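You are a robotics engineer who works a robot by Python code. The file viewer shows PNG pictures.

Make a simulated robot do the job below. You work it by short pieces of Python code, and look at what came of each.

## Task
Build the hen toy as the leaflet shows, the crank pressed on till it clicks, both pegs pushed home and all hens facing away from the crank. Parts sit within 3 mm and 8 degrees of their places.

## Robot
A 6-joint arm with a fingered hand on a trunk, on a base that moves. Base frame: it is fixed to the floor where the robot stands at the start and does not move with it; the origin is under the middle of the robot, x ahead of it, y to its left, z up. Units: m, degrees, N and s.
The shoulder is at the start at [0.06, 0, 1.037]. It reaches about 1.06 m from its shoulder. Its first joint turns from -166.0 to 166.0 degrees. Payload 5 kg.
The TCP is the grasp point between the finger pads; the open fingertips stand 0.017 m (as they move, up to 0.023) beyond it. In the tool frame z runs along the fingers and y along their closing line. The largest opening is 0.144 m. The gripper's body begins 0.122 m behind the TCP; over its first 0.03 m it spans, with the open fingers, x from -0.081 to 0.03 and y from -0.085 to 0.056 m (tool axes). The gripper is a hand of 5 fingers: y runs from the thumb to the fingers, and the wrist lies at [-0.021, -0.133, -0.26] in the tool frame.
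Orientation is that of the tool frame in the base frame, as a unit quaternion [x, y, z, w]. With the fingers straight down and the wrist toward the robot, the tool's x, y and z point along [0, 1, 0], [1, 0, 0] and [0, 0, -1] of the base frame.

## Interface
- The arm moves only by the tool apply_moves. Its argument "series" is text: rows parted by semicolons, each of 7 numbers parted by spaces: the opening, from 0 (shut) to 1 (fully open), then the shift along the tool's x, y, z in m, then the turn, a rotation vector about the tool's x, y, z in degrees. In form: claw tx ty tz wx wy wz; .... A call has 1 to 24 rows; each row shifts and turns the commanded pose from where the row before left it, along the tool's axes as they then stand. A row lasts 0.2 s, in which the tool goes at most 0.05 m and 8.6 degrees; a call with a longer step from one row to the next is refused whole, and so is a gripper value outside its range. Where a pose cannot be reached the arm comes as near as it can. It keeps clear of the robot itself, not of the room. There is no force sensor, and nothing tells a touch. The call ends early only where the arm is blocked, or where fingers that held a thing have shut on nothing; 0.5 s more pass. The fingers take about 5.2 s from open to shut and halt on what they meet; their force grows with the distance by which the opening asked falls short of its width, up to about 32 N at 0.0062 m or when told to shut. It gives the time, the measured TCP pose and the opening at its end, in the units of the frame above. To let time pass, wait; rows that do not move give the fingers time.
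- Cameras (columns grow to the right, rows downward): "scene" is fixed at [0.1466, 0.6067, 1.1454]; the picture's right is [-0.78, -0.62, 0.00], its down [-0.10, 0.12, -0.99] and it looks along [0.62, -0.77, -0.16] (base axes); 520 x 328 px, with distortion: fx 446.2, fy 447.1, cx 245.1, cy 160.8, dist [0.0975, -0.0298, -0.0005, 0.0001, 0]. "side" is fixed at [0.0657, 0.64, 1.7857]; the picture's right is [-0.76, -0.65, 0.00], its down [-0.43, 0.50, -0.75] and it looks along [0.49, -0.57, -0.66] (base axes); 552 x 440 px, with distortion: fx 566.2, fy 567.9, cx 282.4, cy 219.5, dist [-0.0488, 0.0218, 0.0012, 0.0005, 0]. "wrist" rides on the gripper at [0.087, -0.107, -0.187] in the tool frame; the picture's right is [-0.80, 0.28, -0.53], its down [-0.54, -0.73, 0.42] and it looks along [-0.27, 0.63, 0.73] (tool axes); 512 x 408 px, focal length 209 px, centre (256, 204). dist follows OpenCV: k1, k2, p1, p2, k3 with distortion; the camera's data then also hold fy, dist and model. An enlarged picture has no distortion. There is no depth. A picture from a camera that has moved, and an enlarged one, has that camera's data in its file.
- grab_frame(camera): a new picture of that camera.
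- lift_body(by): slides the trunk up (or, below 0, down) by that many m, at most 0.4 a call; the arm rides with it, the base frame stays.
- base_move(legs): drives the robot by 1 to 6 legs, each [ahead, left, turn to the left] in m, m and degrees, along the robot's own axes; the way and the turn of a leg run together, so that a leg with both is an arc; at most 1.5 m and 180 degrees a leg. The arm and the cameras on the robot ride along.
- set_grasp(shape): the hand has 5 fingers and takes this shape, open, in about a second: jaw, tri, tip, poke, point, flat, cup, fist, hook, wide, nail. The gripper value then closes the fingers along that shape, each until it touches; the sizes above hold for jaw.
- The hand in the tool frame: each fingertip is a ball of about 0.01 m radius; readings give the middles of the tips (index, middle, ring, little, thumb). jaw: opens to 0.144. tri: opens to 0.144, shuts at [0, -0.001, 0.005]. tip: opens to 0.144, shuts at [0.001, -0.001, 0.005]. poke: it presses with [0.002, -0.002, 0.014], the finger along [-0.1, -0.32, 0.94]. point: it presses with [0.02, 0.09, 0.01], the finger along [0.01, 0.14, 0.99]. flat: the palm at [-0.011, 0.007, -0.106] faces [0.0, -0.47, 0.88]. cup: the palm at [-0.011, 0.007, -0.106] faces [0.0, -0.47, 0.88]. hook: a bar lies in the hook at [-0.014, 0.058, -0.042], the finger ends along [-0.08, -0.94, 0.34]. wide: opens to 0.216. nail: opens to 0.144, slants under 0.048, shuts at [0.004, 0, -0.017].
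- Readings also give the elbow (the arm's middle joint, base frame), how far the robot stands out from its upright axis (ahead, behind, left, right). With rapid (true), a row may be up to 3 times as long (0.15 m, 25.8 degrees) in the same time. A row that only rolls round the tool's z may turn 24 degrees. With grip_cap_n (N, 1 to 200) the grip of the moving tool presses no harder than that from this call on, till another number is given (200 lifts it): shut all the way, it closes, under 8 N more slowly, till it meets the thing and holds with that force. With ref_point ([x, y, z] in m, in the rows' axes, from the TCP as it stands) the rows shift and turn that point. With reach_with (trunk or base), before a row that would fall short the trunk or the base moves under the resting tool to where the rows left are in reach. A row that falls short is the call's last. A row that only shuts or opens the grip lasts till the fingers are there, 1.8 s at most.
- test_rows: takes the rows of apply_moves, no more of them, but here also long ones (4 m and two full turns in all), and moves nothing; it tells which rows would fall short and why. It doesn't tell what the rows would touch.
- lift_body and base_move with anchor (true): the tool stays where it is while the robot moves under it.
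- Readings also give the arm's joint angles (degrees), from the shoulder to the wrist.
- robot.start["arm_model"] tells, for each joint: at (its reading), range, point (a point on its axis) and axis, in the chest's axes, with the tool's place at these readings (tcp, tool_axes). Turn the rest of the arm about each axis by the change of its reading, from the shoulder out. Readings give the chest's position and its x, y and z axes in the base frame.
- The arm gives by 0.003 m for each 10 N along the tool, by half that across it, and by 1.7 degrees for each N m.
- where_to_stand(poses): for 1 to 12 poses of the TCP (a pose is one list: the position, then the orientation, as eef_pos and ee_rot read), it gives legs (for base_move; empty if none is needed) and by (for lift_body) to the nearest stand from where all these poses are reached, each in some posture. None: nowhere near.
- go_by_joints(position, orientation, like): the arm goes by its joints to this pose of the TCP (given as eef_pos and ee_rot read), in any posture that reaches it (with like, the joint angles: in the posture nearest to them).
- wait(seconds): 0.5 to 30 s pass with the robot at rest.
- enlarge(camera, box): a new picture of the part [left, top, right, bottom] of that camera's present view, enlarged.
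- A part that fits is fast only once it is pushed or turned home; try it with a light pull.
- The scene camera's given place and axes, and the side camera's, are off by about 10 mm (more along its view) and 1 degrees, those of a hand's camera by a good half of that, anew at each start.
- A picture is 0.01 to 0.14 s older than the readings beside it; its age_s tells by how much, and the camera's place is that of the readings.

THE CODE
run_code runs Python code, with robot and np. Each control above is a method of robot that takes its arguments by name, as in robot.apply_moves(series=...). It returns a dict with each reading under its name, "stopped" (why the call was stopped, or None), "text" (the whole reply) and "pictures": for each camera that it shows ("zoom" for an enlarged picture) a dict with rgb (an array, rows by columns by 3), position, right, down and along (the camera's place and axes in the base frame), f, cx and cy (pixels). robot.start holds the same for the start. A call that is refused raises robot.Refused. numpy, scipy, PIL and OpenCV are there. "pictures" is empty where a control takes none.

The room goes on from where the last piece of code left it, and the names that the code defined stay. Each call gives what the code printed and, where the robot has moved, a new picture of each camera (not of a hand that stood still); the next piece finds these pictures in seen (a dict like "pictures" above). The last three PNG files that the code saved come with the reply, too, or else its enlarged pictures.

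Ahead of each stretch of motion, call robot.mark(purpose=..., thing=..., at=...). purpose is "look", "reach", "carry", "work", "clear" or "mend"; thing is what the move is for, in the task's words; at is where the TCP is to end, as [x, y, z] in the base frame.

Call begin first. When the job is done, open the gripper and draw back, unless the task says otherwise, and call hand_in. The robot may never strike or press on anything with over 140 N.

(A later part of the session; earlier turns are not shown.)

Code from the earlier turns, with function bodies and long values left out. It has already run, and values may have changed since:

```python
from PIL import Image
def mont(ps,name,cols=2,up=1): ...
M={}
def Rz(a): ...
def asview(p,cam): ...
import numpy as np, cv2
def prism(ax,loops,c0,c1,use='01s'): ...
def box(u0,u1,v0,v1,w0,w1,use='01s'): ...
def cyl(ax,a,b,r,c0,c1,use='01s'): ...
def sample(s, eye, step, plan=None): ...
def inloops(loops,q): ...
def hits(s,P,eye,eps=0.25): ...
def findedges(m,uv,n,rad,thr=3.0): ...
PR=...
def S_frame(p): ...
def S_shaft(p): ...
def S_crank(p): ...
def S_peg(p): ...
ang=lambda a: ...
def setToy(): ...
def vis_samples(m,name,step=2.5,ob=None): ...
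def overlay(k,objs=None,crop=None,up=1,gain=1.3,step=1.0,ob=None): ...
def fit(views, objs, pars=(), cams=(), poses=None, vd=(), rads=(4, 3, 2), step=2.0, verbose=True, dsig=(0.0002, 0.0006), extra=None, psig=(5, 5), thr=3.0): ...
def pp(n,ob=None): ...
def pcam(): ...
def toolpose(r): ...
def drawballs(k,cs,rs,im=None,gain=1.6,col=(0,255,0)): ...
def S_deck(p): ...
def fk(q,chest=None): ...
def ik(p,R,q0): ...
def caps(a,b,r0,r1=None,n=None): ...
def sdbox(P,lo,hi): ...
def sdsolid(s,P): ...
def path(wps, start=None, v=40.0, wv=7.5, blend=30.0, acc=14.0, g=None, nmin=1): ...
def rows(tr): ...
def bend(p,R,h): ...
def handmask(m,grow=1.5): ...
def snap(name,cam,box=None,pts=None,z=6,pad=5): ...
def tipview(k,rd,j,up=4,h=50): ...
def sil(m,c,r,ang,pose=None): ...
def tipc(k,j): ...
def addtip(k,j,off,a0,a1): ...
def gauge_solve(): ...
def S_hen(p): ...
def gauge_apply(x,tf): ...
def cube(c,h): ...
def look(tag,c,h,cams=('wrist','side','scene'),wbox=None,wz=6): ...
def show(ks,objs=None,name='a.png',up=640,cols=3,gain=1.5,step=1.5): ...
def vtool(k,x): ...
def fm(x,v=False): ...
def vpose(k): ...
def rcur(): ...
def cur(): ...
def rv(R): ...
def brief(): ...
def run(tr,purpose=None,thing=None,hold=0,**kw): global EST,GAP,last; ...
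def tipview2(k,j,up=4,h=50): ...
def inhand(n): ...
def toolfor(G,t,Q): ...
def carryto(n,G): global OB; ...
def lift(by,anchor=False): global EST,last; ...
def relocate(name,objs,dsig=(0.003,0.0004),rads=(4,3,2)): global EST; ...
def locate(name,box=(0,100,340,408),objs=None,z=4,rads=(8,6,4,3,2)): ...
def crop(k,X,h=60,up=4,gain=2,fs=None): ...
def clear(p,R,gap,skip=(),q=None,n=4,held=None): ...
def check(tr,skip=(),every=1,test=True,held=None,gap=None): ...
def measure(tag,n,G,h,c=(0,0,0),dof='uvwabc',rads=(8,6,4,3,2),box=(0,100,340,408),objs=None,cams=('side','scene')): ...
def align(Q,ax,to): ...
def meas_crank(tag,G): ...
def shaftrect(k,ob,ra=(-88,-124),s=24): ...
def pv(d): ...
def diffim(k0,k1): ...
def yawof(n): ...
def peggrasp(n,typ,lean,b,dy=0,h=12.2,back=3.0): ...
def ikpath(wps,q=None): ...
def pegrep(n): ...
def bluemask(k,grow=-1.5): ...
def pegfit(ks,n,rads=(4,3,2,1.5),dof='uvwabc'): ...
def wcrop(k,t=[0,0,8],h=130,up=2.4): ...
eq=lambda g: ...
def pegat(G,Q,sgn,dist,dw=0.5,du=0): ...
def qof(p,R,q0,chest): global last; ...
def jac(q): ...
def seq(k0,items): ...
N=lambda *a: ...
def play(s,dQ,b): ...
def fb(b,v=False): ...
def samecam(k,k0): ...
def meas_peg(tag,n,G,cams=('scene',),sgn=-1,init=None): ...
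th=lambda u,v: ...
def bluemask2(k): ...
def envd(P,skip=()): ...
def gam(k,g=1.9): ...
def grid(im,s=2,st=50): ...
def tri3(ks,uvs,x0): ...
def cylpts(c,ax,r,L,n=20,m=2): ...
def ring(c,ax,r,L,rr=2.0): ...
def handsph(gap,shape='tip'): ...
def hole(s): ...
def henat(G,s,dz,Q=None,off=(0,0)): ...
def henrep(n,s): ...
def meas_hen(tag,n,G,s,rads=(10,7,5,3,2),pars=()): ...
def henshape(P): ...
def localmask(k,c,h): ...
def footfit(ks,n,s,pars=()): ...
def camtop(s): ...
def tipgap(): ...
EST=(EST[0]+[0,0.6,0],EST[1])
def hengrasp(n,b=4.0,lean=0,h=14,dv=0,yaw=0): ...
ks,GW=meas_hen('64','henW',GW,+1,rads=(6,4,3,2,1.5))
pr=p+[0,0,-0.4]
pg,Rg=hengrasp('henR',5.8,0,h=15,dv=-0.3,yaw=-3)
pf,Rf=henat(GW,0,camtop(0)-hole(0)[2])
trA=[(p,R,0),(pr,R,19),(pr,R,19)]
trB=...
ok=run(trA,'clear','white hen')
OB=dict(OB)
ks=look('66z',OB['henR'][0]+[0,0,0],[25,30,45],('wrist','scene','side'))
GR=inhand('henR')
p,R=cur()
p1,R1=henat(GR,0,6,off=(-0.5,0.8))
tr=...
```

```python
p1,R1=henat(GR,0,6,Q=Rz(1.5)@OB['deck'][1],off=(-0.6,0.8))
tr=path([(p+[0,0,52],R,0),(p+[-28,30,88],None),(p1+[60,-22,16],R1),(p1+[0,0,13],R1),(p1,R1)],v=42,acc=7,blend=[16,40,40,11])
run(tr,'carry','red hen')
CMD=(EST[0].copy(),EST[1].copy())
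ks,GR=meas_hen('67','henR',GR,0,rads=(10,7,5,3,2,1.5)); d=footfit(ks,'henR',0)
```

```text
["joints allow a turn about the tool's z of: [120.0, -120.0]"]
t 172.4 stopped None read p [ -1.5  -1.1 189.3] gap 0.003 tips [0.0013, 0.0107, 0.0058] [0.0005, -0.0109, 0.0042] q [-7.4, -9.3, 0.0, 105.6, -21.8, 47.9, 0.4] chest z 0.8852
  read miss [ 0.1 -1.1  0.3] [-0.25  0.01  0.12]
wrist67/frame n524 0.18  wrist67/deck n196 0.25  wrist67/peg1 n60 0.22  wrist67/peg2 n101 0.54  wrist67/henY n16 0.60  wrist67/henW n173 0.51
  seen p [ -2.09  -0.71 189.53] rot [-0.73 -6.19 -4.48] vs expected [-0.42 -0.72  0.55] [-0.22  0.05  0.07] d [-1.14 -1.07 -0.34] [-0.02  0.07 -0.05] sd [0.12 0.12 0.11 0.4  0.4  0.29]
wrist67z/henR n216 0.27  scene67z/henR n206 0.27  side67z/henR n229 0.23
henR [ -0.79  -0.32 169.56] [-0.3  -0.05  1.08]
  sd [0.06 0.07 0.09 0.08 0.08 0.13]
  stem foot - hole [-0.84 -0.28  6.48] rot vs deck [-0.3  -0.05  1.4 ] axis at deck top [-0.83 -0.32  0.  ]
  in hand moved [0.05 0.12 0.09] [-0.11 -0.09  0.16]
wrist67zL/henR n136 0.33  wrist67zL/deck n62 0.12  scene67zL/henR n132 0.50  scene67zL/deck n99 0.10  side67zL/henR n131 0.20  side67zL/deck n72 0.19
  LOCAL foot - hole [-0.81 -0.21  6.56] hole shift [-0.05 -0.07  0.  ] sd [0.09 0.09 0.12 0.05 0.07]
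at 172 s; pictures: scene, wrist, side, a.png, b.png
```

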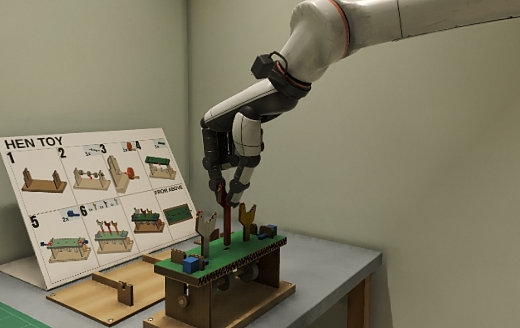

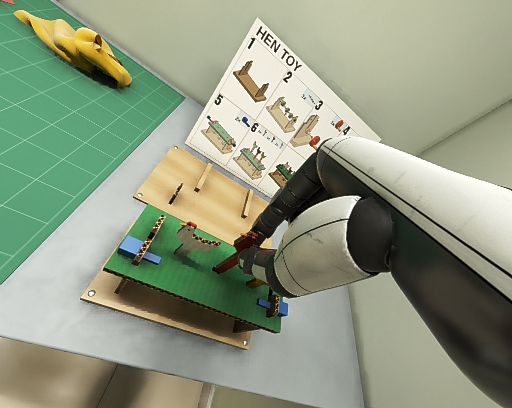

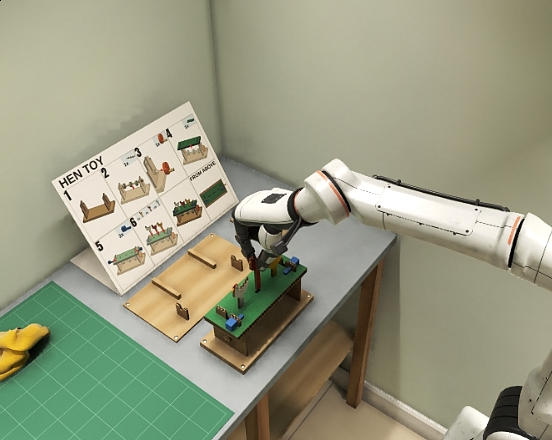

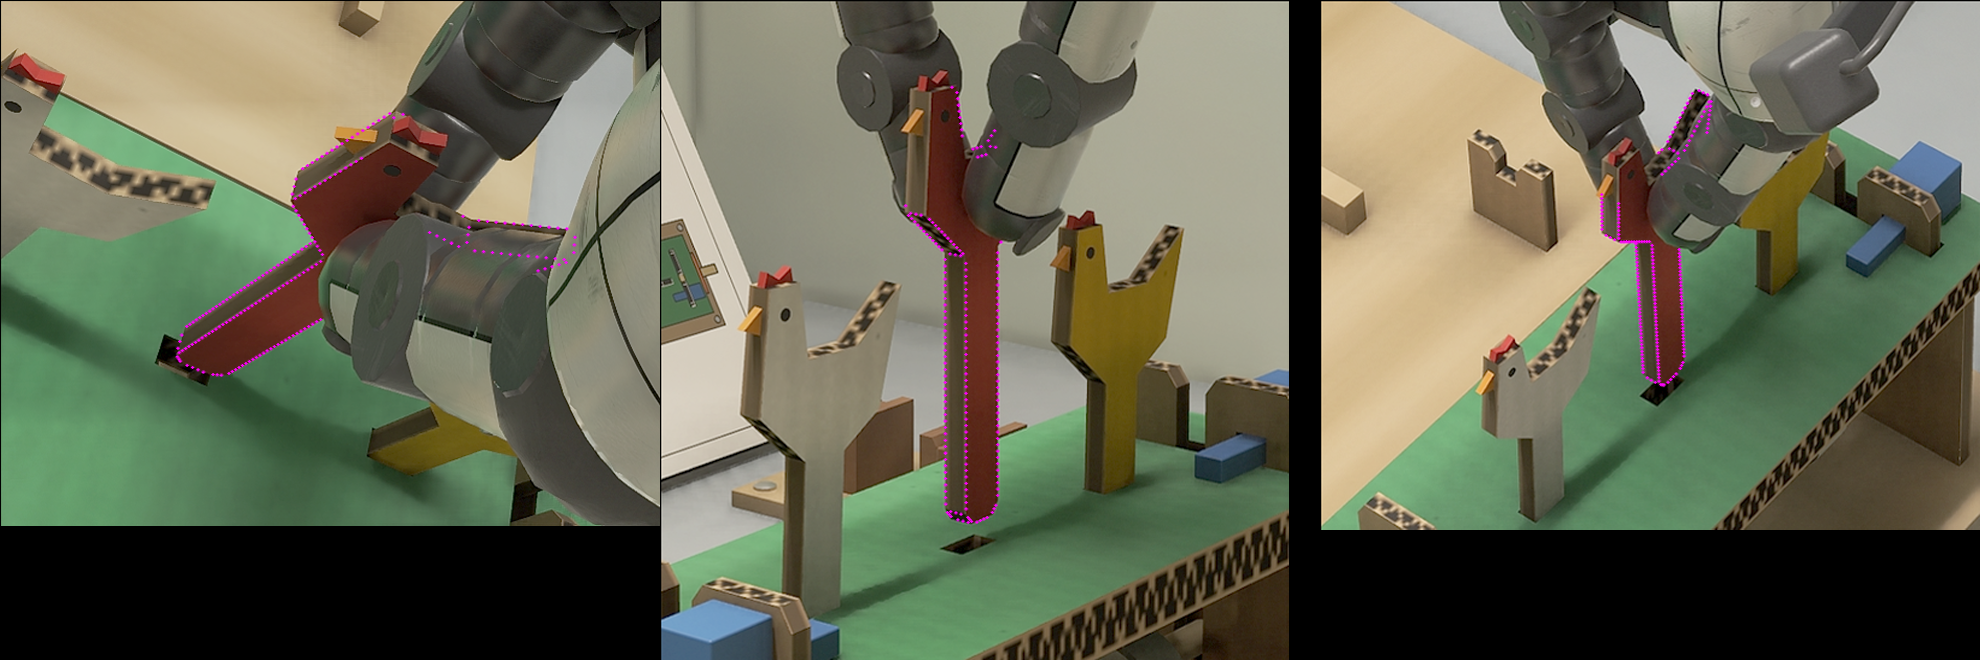

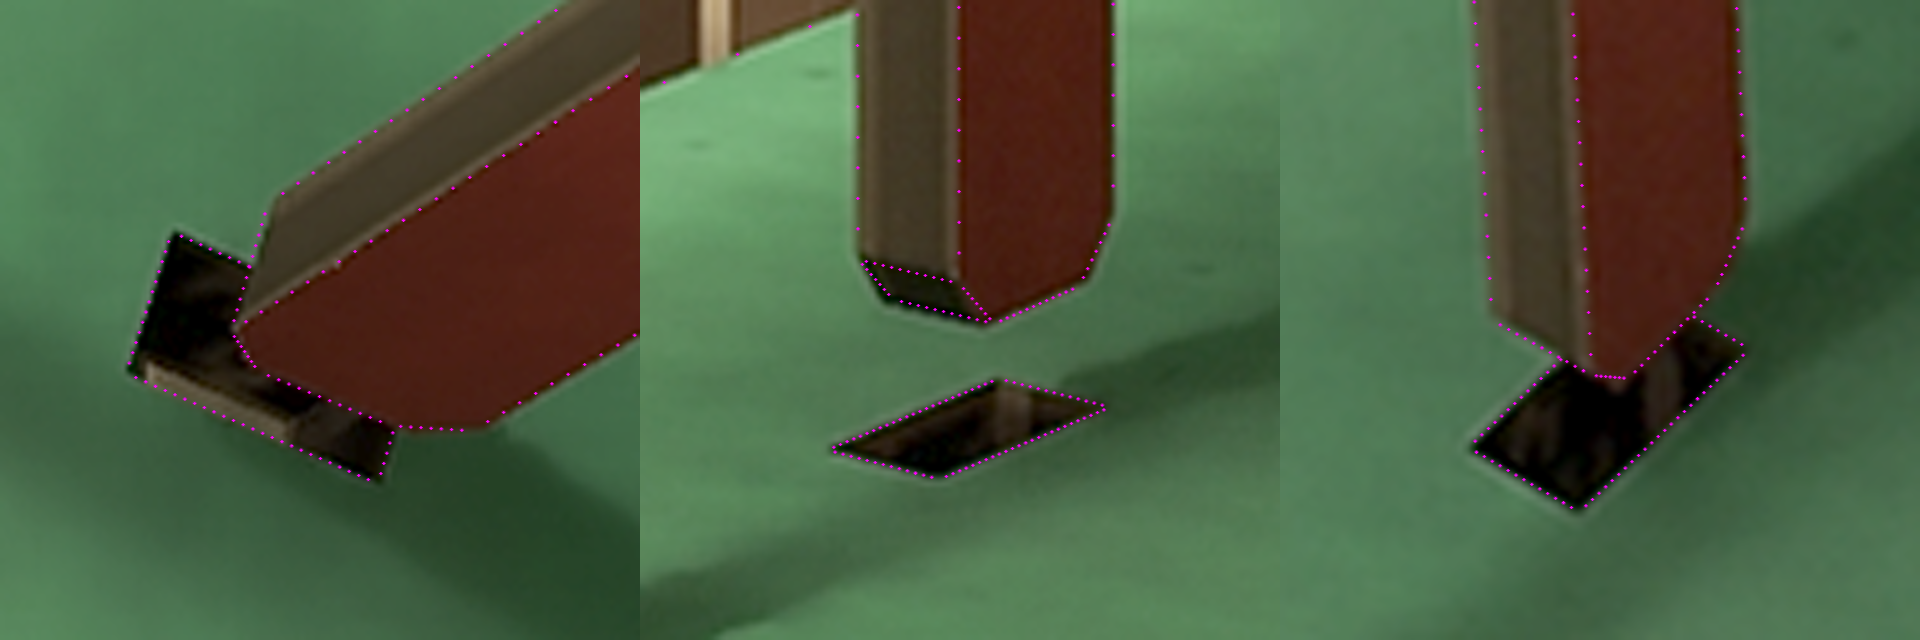

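```python
p,R=cur()
tr=path([(p+[0.6,0.1,-4.9],R,0)],v=5,acc=3)
run(tr,'carry','red hen')
CMD=(EST[0].copy(),EST[1].copy())
ks,GR=meas_hen('68','henR',GR,0,rads=(6,4,3,2,1.5)); d=footfit(ks,'henR',0)
```

```text
["joints allow a turn about the tool's z of: [120.0, -120.0]"]
t 173.4 stopped None read p [ -0.3  -0.5 183.9] gap 0.003 tips [0.0013, 0.0107, 0.0058] [0.0005, -0.0109, 0.0042] q [-7.3, -9.1, 0.0, 106.2, -21.6, 47.0, 0.6] chest z 0.8852
  read miss [ 1.2  0.1 -0.7] [-0.03 -0.04  0.05]
wrist68/frame n509 0.21  wrist68/deck n194 0.25  wrist68/peg1 n62 0.23  wrist68/peg2 n99 0.56  wrist68/henY n17 0.71  wrist68/henW n171 0.50
  seen p [ -1.13  -1.37 184.47] rot [-0.72 -6.21 -4.46] vs expected [ 0.35 -0.76 -0.16] [ 0.   -0.03  0.02] d [ 0.35 -0.84 -0.54] [-0.06 -0.03  0.03] sd [0.12 0.11 0.11 0.39 0.41 0.29]
wrist68z/henR n215 0.27  scene68z/henR n209 0.40  side68z/henR n238 0.25
henR [  0.13  -1.   164.54] [-0.29 -0.07  1.06]
  sd [0.06 0.06 0.09 0.08 0.09 0.13]
  stem foot - hole [ 0.1  -0.95  1.46] rot vs deck [-0.29 -0.07  1.38] axis at deck top [ 0.1  -0.96  0.  ]
  in hand moved [-0.02 -0.03 -0.04] [0.01 0.   0.04]
wrist68zL/henR n127 0.39  wrist68zL/deck n58 0.18  scene68zL/henR n130 0.42  scene68zL/deck n78 0.15  side68zL/henR n129 0.19  side68zL/deck n61 0.24
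  LOCAL foot - hole [ 0.23 -0.99  1.37] hole shift [-0.05 -0.06  0.  ] sd [0.09 0.09 0.12 0.05 0.07]
at 173 s; pictures: scene, wrist, side, a.png, b.png
```

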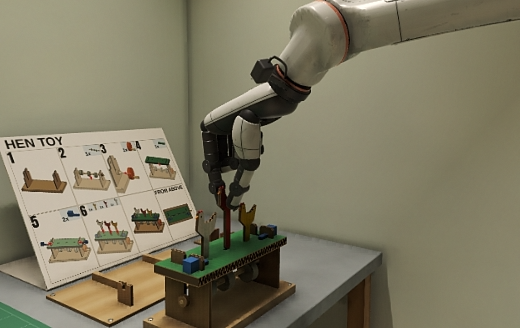

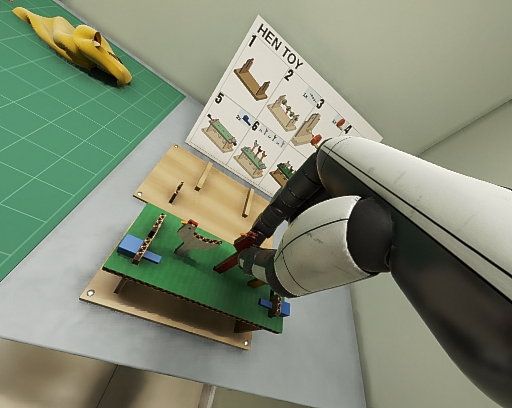

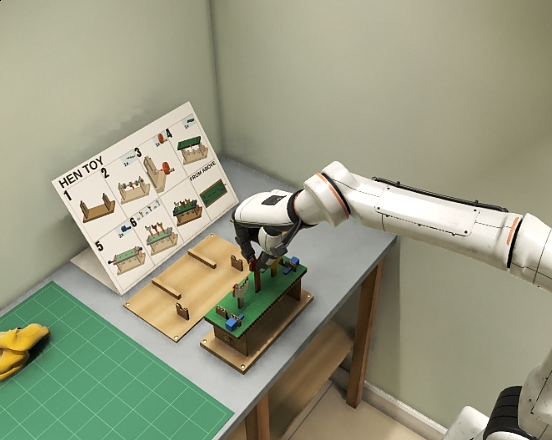

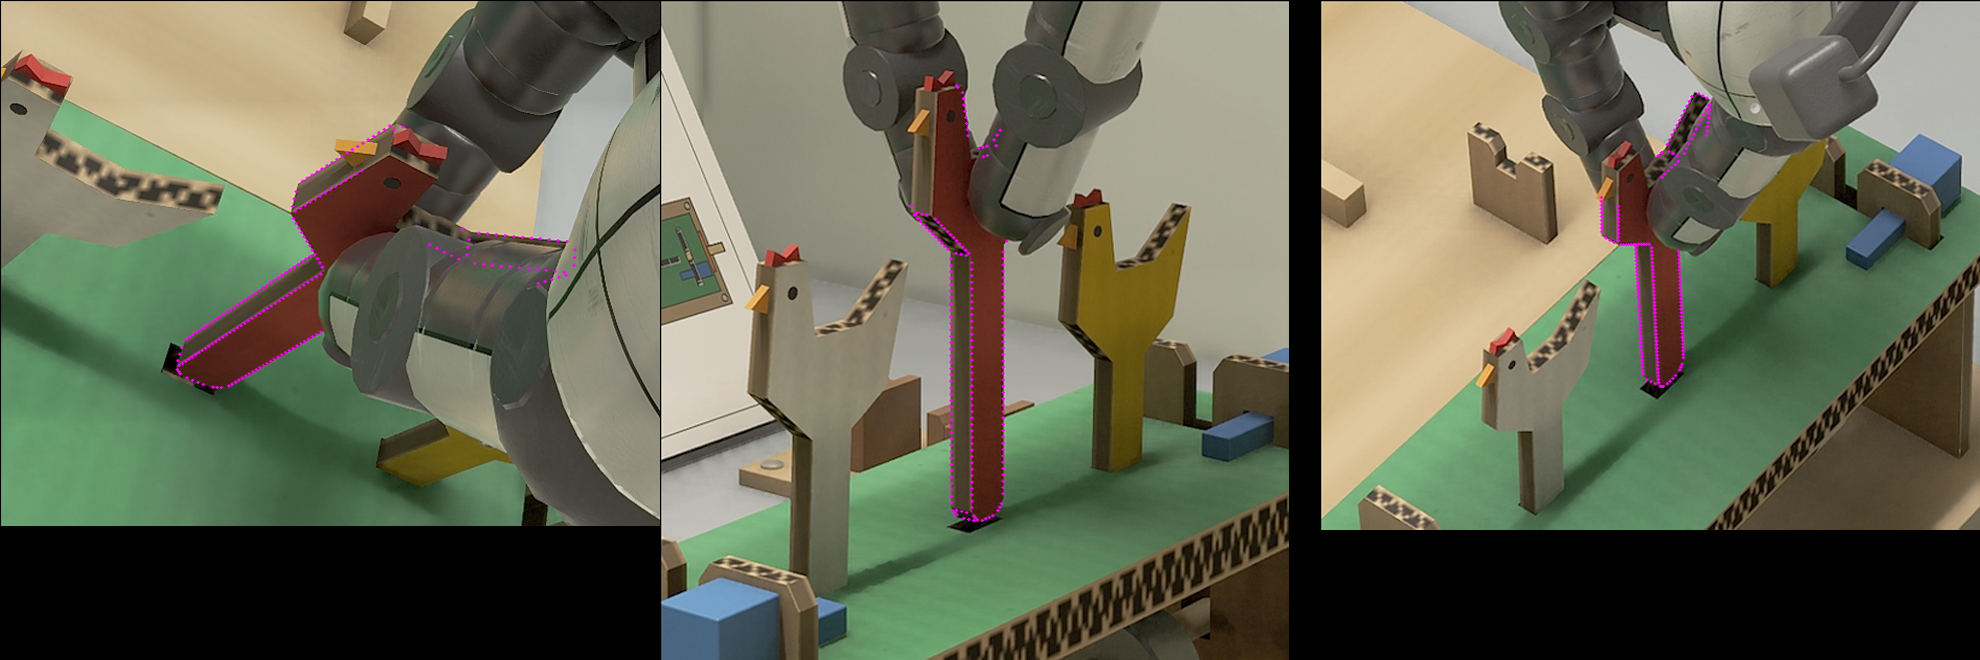

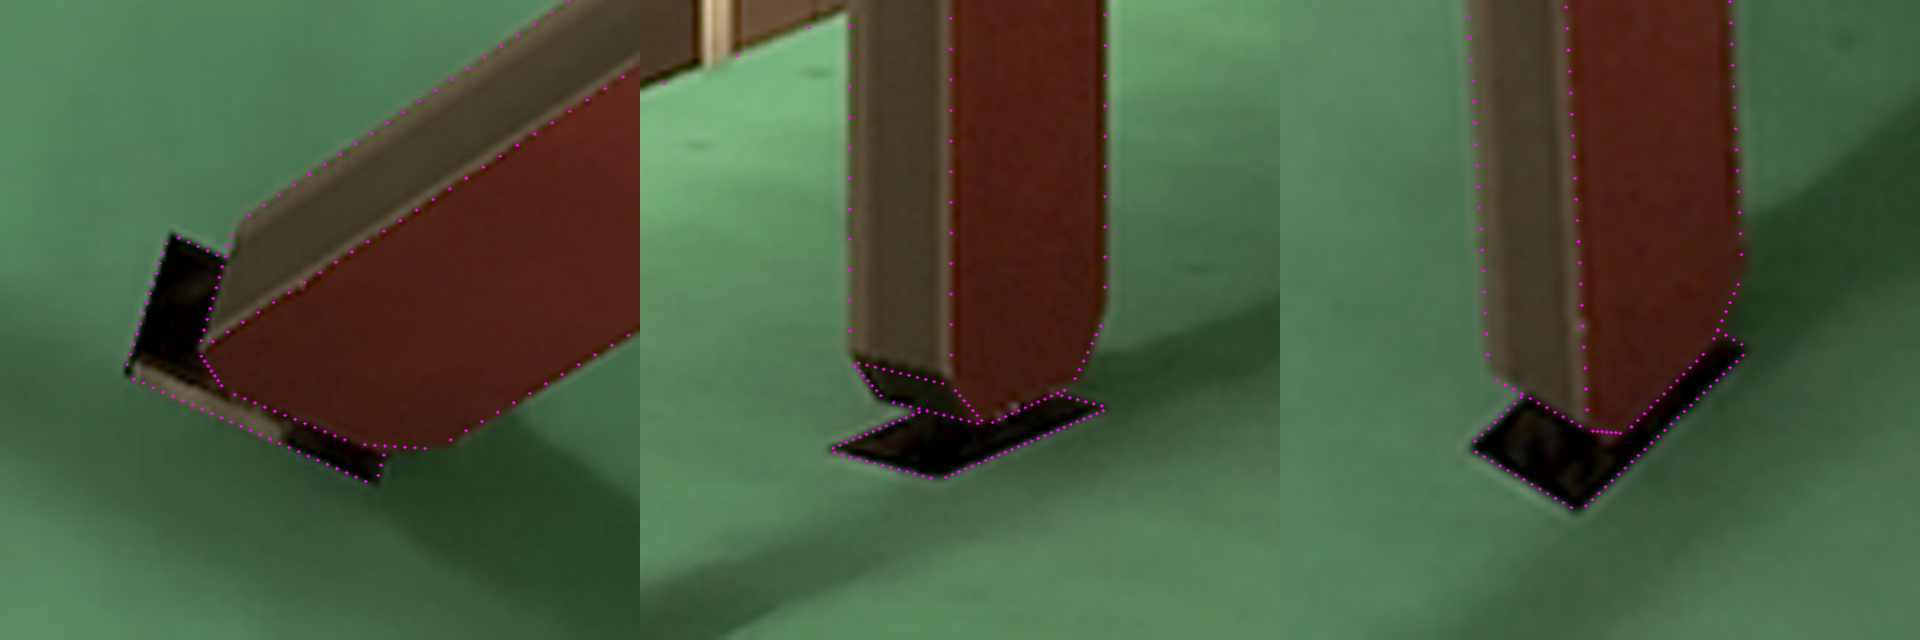

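```python
p,R=cur()
tr=[(p,R,0)]+[(p+x,R,0) for x in ([-0.05,0.05,-1.3],[-0.15,0.3,-2.5],[-0.25,0.7,-3.7])]
run(tr,'carry','red hen')
CMD=(EST[0].copy(),EST[1].copy())
ks,GR=meas_hen('69','henR',GR,0,rads=(6,4,3,2,1.5))
mont([crop(k,hole(0)+[0,0,5],h=55,up=6,gain=1.6) for k in ks],'b.png',cols=3)
```

```text
["joints allow a turn about the tool's z of: [120.0, -120.0]"]
t 174.3 stopped None read p [  0.2  -1.  182.2] gap 0.003 tips [0.0013, 0.0107, 0.0058] [0.0005, -0.0109, 0.0042] q [-7.5, -9.0, 0.0, 106.6, -21.7, 46.5, 1.1] chest z 0.8852
  read miss [ 1.6 -0.3  1.4] [-0.03 -0.01  0.03]
wrist69/frame n486 0.18  wrist69/deck n189 0.22  wrist69/peg1 n54 0.25  wrist69/peg2 n101 0.56  wrist69/henY n4 0.81  wrist69/henW n163 0.50
  seen p [ -0.83  -0.51 180.69] rot [-0.73 -6.21 -4.45] vs expected [ 0.56  0.16 -0.08] [-0.01  0.    0.01] d [-1.51 -0.35 -0.43] [-0.02  0.07  0.03] sd [0.12 0.11 0.11 0.4  0.42 0.29]
wrist69z/henR n207 0.19  scene69z/henR n186 0.40  side69z/henR n222 0.19
henR [  0.5   -0.14 160.53] [0.09 0.34 1.11]
  sd [0.07 0.07 0.11 0.1  0.11 0.13]
  stem foot - hole [ 0.02  0.31 -2.55] rot vs deck [0.09 0.34 1.43] axis at deck top [0.04 0.31 0.  ]
  in hand moved [0.01 0.04 0.23] [0.44 0.35 0.  ]
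at 174 s; pictures: scene, wrist, side, a.png, b.png
```

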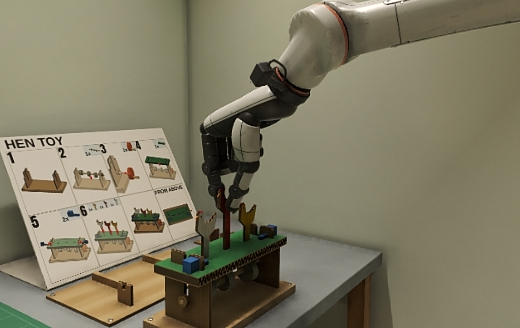

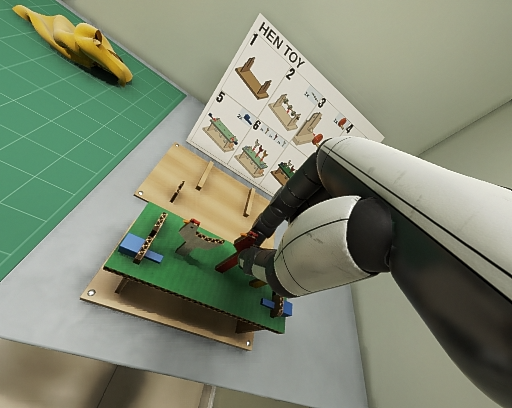

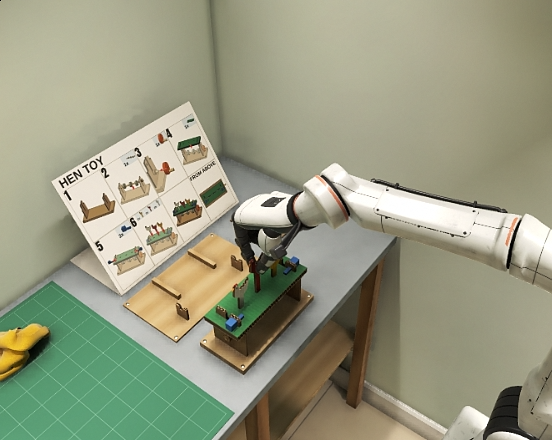

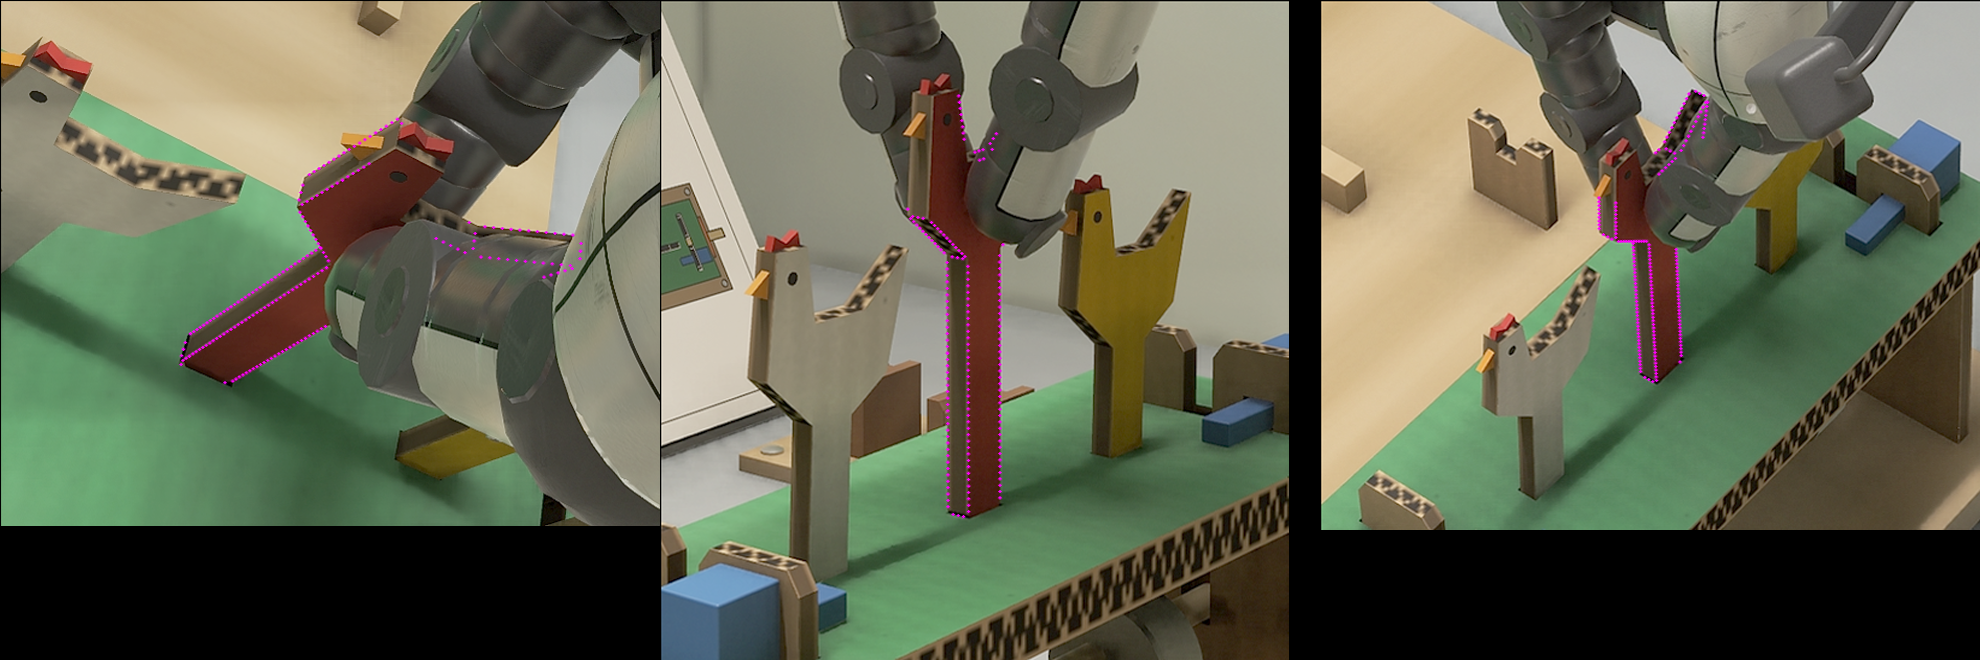

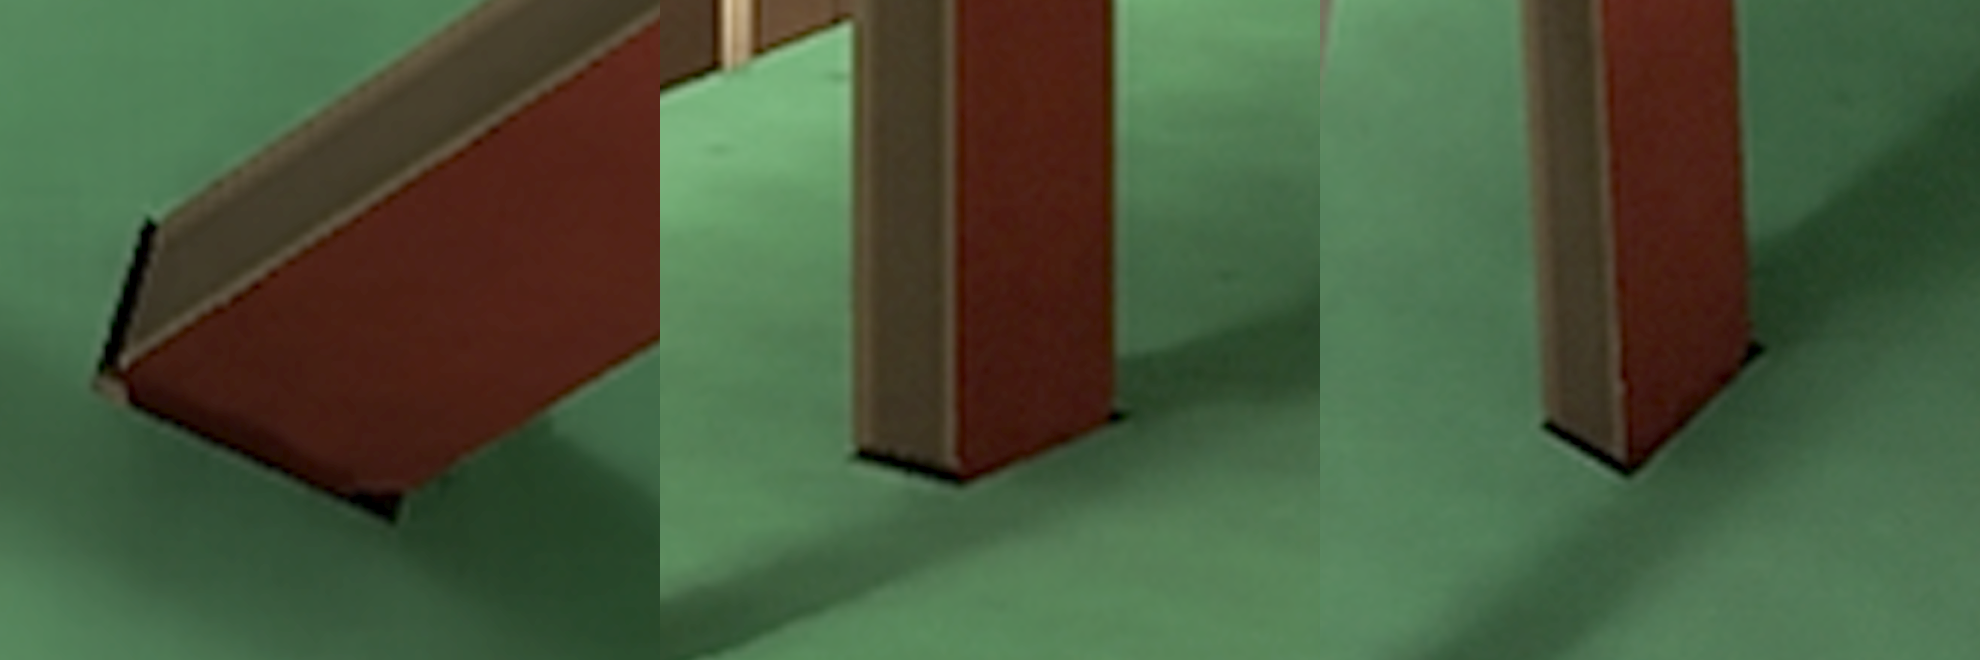

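```python
p,R=cur(); dz=camtop(0)+0.5-hole(0)[2]+2.4; print(dz)
tr=path([(p+[-0.4,-0.1,dz],R,0)],v=7,acc=2.5); print(len(tr)); print([clear(a,b,4,skip=('deck','shaft'),n=1,held=('henR',GR))[0] for a,b,c in tr])
run(tr,'carry','red hen')
CMD=(EST[0].copy(),EST[1].copy())
ks,GR=meas_hen('70','henR',GR,0,rads=(6,4,3,2,1.5)); print(camtop(0)-hole(0)[2])
```

```text
-30.773328303339078
9
[(9.6, 'henW', 'HELD'), (9.2, 'henW', 'HELD'), (8.5, 'henW', 'HELD'), (8.9, 'henW', 'HELD'), (9.4, 'henW', 'HELD'), (9.9, 'henW', 'HELD'), (10.0, 'henY', 'HELD'), (9.2, 'henY', 'HELD'), (9.0, 'henY', 'HELD')]
["joints allow a turn about the tool's z of: [130.0, -120.0]"]
t 176.0 stopped None read p [ -2.5   0.4 150.6] gap 0.0018 tips [0.0013, 0.0107, 0.0058] [0.001, -0.0113, 0.0045] q [-7.5, -8.8, 0.0, 110.6, -21.3, 41.5, 3.8] chest z 0.8852
  read miss [-1.2  1.   0.7] [-0.03 -0.01  0.02]
wrist70/frame n587 0.22  wrist70/deck n175 0.37  wrist70/peg1 n21 0.31  wrist70/peg2 n96 0.70  wrist70/henW n161 0.49
  seen p [ -1.66  -0.22 150.1 ] rot [-0.71 -6.19 -4.48] vs expected [-0.44  0.39  0.18] [ 0.03  0.01 -0.03] d [-0.76  0.38  0.34] [-0.01  0.01  0.06] sd [0.11 0.09 0.1  0.36 0.41 0.29]
wrist70z/henR n135 0.20  scene70z/henR n119 0.36  side70z/henR n144 0.22
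henR [ -0.35   0.36 129.81] [-0.4  -0.73  0.03]
  sd [0.09 0.09 0.12 0.23 0.26 0.14]
  stem foot - hole [  0.32   0.29 -33.25] rot vs deck [-0.4  -0.73  0.35] axis at deck top [-0.1   0.52  0.  ]
  in hand moved [ 0.2  -0.04  0.12] [-1.11 -0.54  1.  ]
-33.673328303339076
at 176 s; pictures: scene, wrist, side, a.png
```

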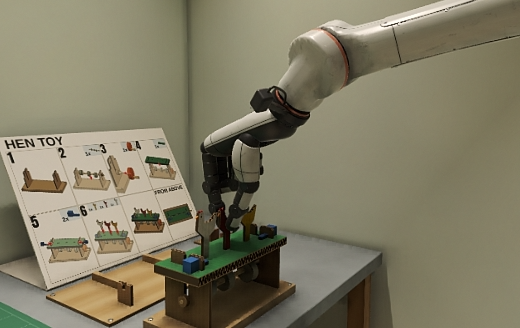

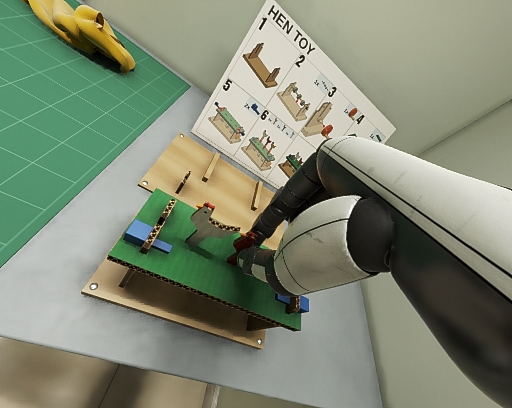

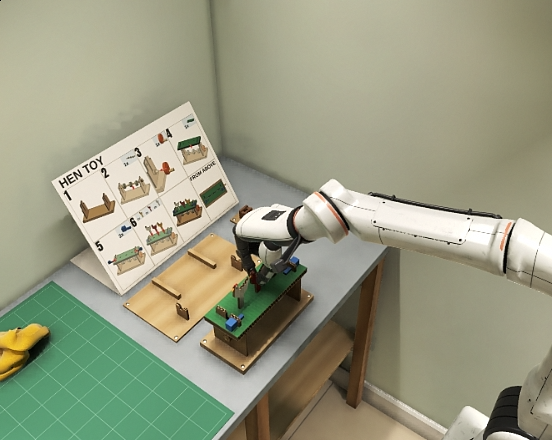

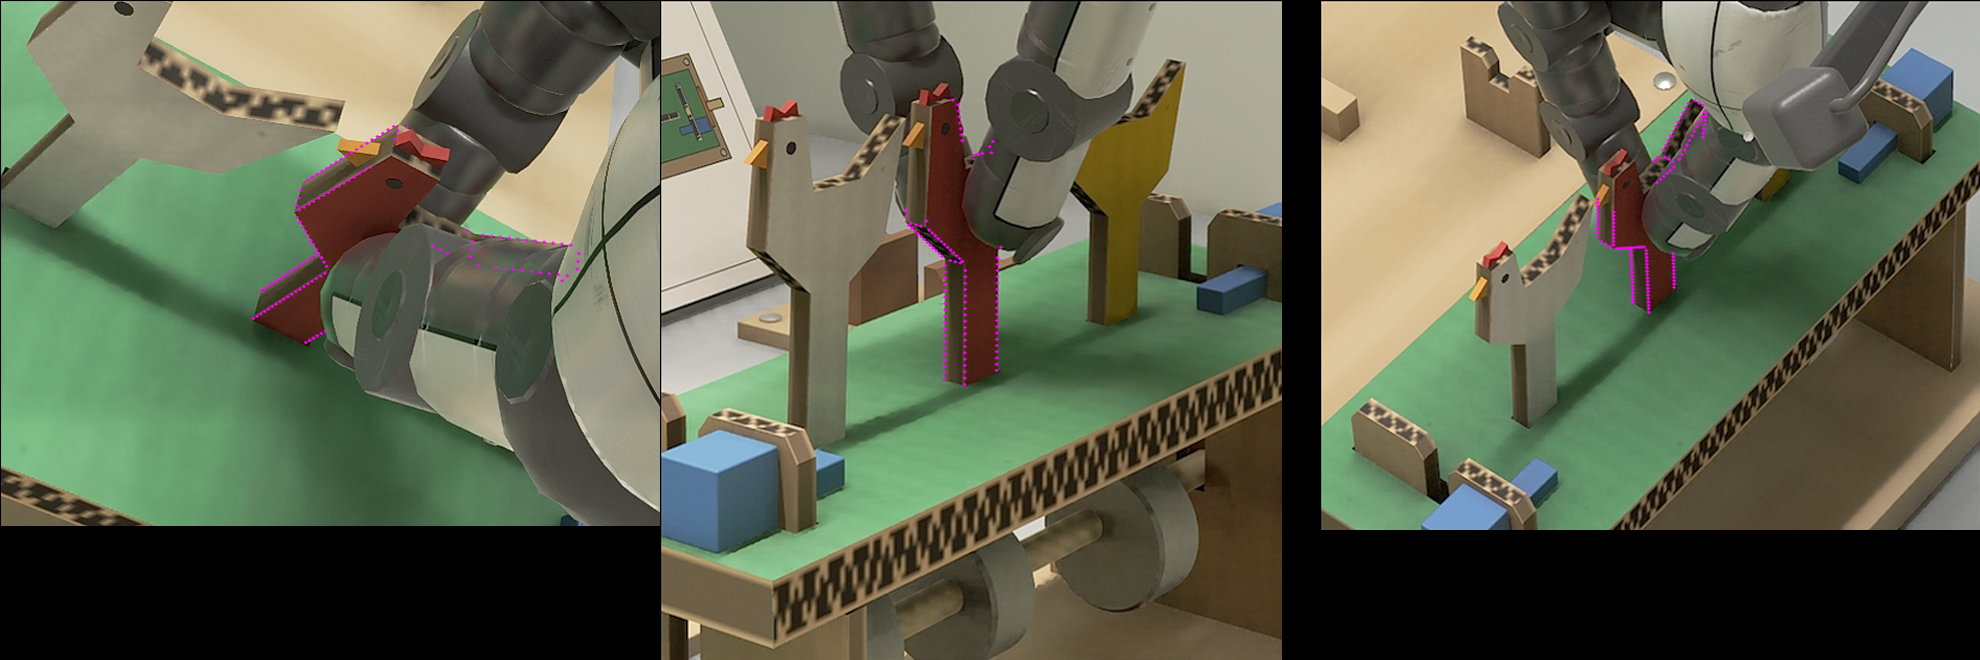

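```python
p,R=cur(); OB=dict(OB); OB['henR']=(np.r_[hole(0)[:2],camtop(0)-PR['hb']],OB['deck'][1])
trA=[(p,R,0),(p,R,22)]
trB=path([(p+[0,0,75],R,40),(np.array([-45,-130,275.]),R,70)],start=(p,R),g=22,v=38,acc=8,blend=22)
cl=[clear(a,b,c,n=1)[0] for a,b,c in trB]; print(cl); print(robot.test_rows(series='; '.join(rows(trB)))['text'].split('\n')[0])
assert min(c[0] for c in cl)>5
ok=run(trA,'clear','red hen'); print('tipgap',tipgap())
if ok and tipgap()>14: run(trB,'clear','red hen')
```

```text
[(7.0, 'henR', 'itip'), (7.5, 'henR', 'itip'), (10.6, 'henR', 'itip'), (15.5, 'henR', 'itip'), (30.5, 'henR', 'ttip'), (56.2, 'henY', 'itip'), (64.0, 'henY', 'itip'), (80.4, 'henY', 'itip'), (96.4, 'henY', 'itip'), (107.1, 'henY', 'itip'), (114.5, 'henY', 'itip'), (117.3, 'henY', 'itip')]
every row is in reach
["joints allow a turn about the tool's z of: [130.0, -120.0]"]
t 177.7 stopped None read p [ -2.5   0.5 150.8] gap 0.0226 tips [0.0006, 0.0212, 0.0062] [0.0004, -0.023, 0.0048] q [-7.5, -8.8, 0.0, 110.6, -21.3, 41.6, 3.8] chest z 0.8852
  read miss [-0.8  0.7  0.7] [-0.05 -0.03  0.05]
tipgap 24.422618647022706
["joints allow a turn about the tool's z of: [120.0, -100.0]"]
t 180.3 stopped None read p [ -45.3 -129.4  274.1] gap 0.0672 tips [-0.0001, 0.0438, 0.0058] [0.0003, -0.046, 0.0037] q [12.9, -12.8, 0.0, 97.0, -7.1, 62.7, -31.8] chest z 0.8852
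  read miss [-0.3  0.6 -0.9] [ 0.19 -0.12 -0.01]
at 180 s; pictures: scene, wrist, side
```

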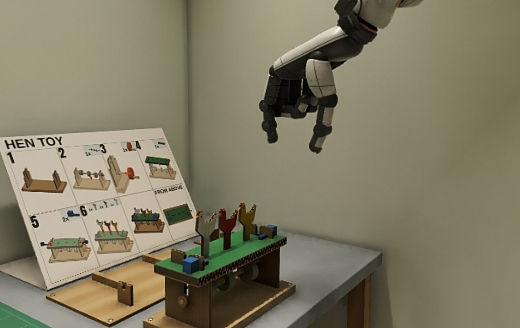

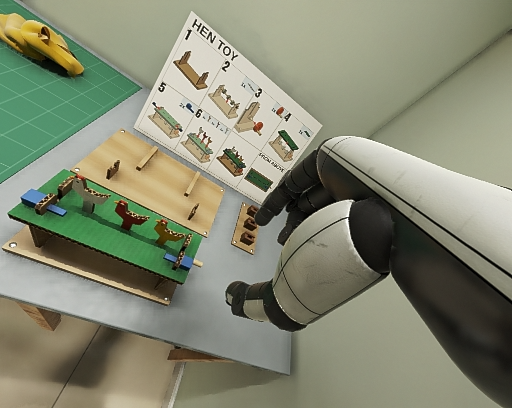

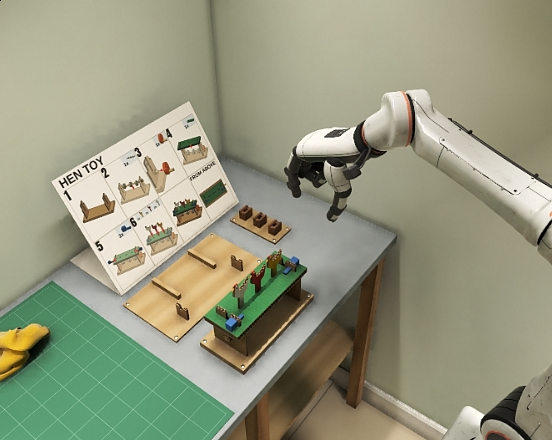

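```python
OB=dict(OB); pp('crank')
locate('wrist71',box=(0,110,270,320),objs=['frame','deck'],z=6)
kd=look('71d',[0,0,100],[50,125,80],('side','scene'))+['wrist71']
P6={n:'uvwabc' for n in ('deck','peg1','peg2','henY','henW','henR')}; P6['shaft']='uvwb'
fit(kd,list(P6),poses=P6,rads=(6,4,3,2),step=1.2,verbose=False)
for n in P6: pp(n)
for n,s in (('henW',1),('henR',0),('henY',-1)): print(n,'cam top',round(camtop(s)-hole(s)[2],2)); henrep(n,s)
pegrep('peg1'); pegrep('peg2')
mont([overlay(k,list(OB),up=980,gain=1.7,step=2) for k in kd[:2]],'a.png',cols=2)
Image.fromarray(overlay('wrist71',['crank','peg1','peg2','henY','henW','henR'],up=1500,gain=1.5,step=1.5)).save('b.png')
c0=OB['crank']; fit(['wrist71'],['crank'],poses={'crank':'vb'},rads=(5,3,2),step=0.6); pp('crank'); OB['crank']=c0
```

```text
crank [   0.52 -108.89   51.8 ] [ 90.3  -45.12   0.12]
wrist71/frame n777 0.14  wrist71/deck n216 0.17
  seen p [ -45.14 -130.18  274.54] rot [-0.59 -6.28 -4.44] vs expected [-0.14 -0.18 -0.46] [ 0.12 -0.09  0.05] d [-0.17 -0.01 -1.19] [ 0.11  0.02 -0.06] sd [0.12 0.12 0.09 0.29 0.31 0.21]
deck [  0.14  -0.41 101.26] [ 0.01 -0.01 -0.33]
peg1 [ -17.82 -103.93  101.73] [-0.19  0.23 90.06]
peg2 [-18.45 103.87 101.69] [  0.    -0.17 -90.07]
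henY [ -0.26 -55.05 127.73] [ 1.48 -0.2  -2.5 ]
henW [ -0.15  52.17 135.76] [ 1.5  -1.01 -1.62]
henR [ -0.81  -0.8  129.06] [ 0.16 -1.54 -1.46]
shaft [ 0.01 -0.06 51.47] [  0.   -16.37   0.2 ]
henW cam top -26.89
  stem foot - hole [  0.55   0.32 -27.28] rot vs deck [ 1.47 -1.03 -1.28] axis at deck top [ 0.04 -0.39  0.  ]
henR cam top -33.66
  stem foot - hole [  0.72  -0.27 -33.98] rot vs deck [ 0.12 -1.53 -1.13] axis at deck top [-0.2  -0.34  0.  ]
henY cam top -34.95
  stem foot - hole [  0.2    0.79 -35.3 ] rot vs deck [ 1.46 -0.23 -2.17] axis at deck top [ 0.04 -0.12  0.  ]
  tip (bottom centre) [-17.86 -70.14 101.6 ] du 0.08 dw 0.35 to tab -24.52 head gap 0.38
  tip (bottom centre) [-18.49  70.07 101.79] du -0.55 dw 0.54 to tab -24.58 head gap 0.39
wrist71/crank n85 0.17
crank [   0.52 -107.84   51.8 ] [ 90.29 -46.93   0.13]
at 180 s; pictures: a.png, b.png
```

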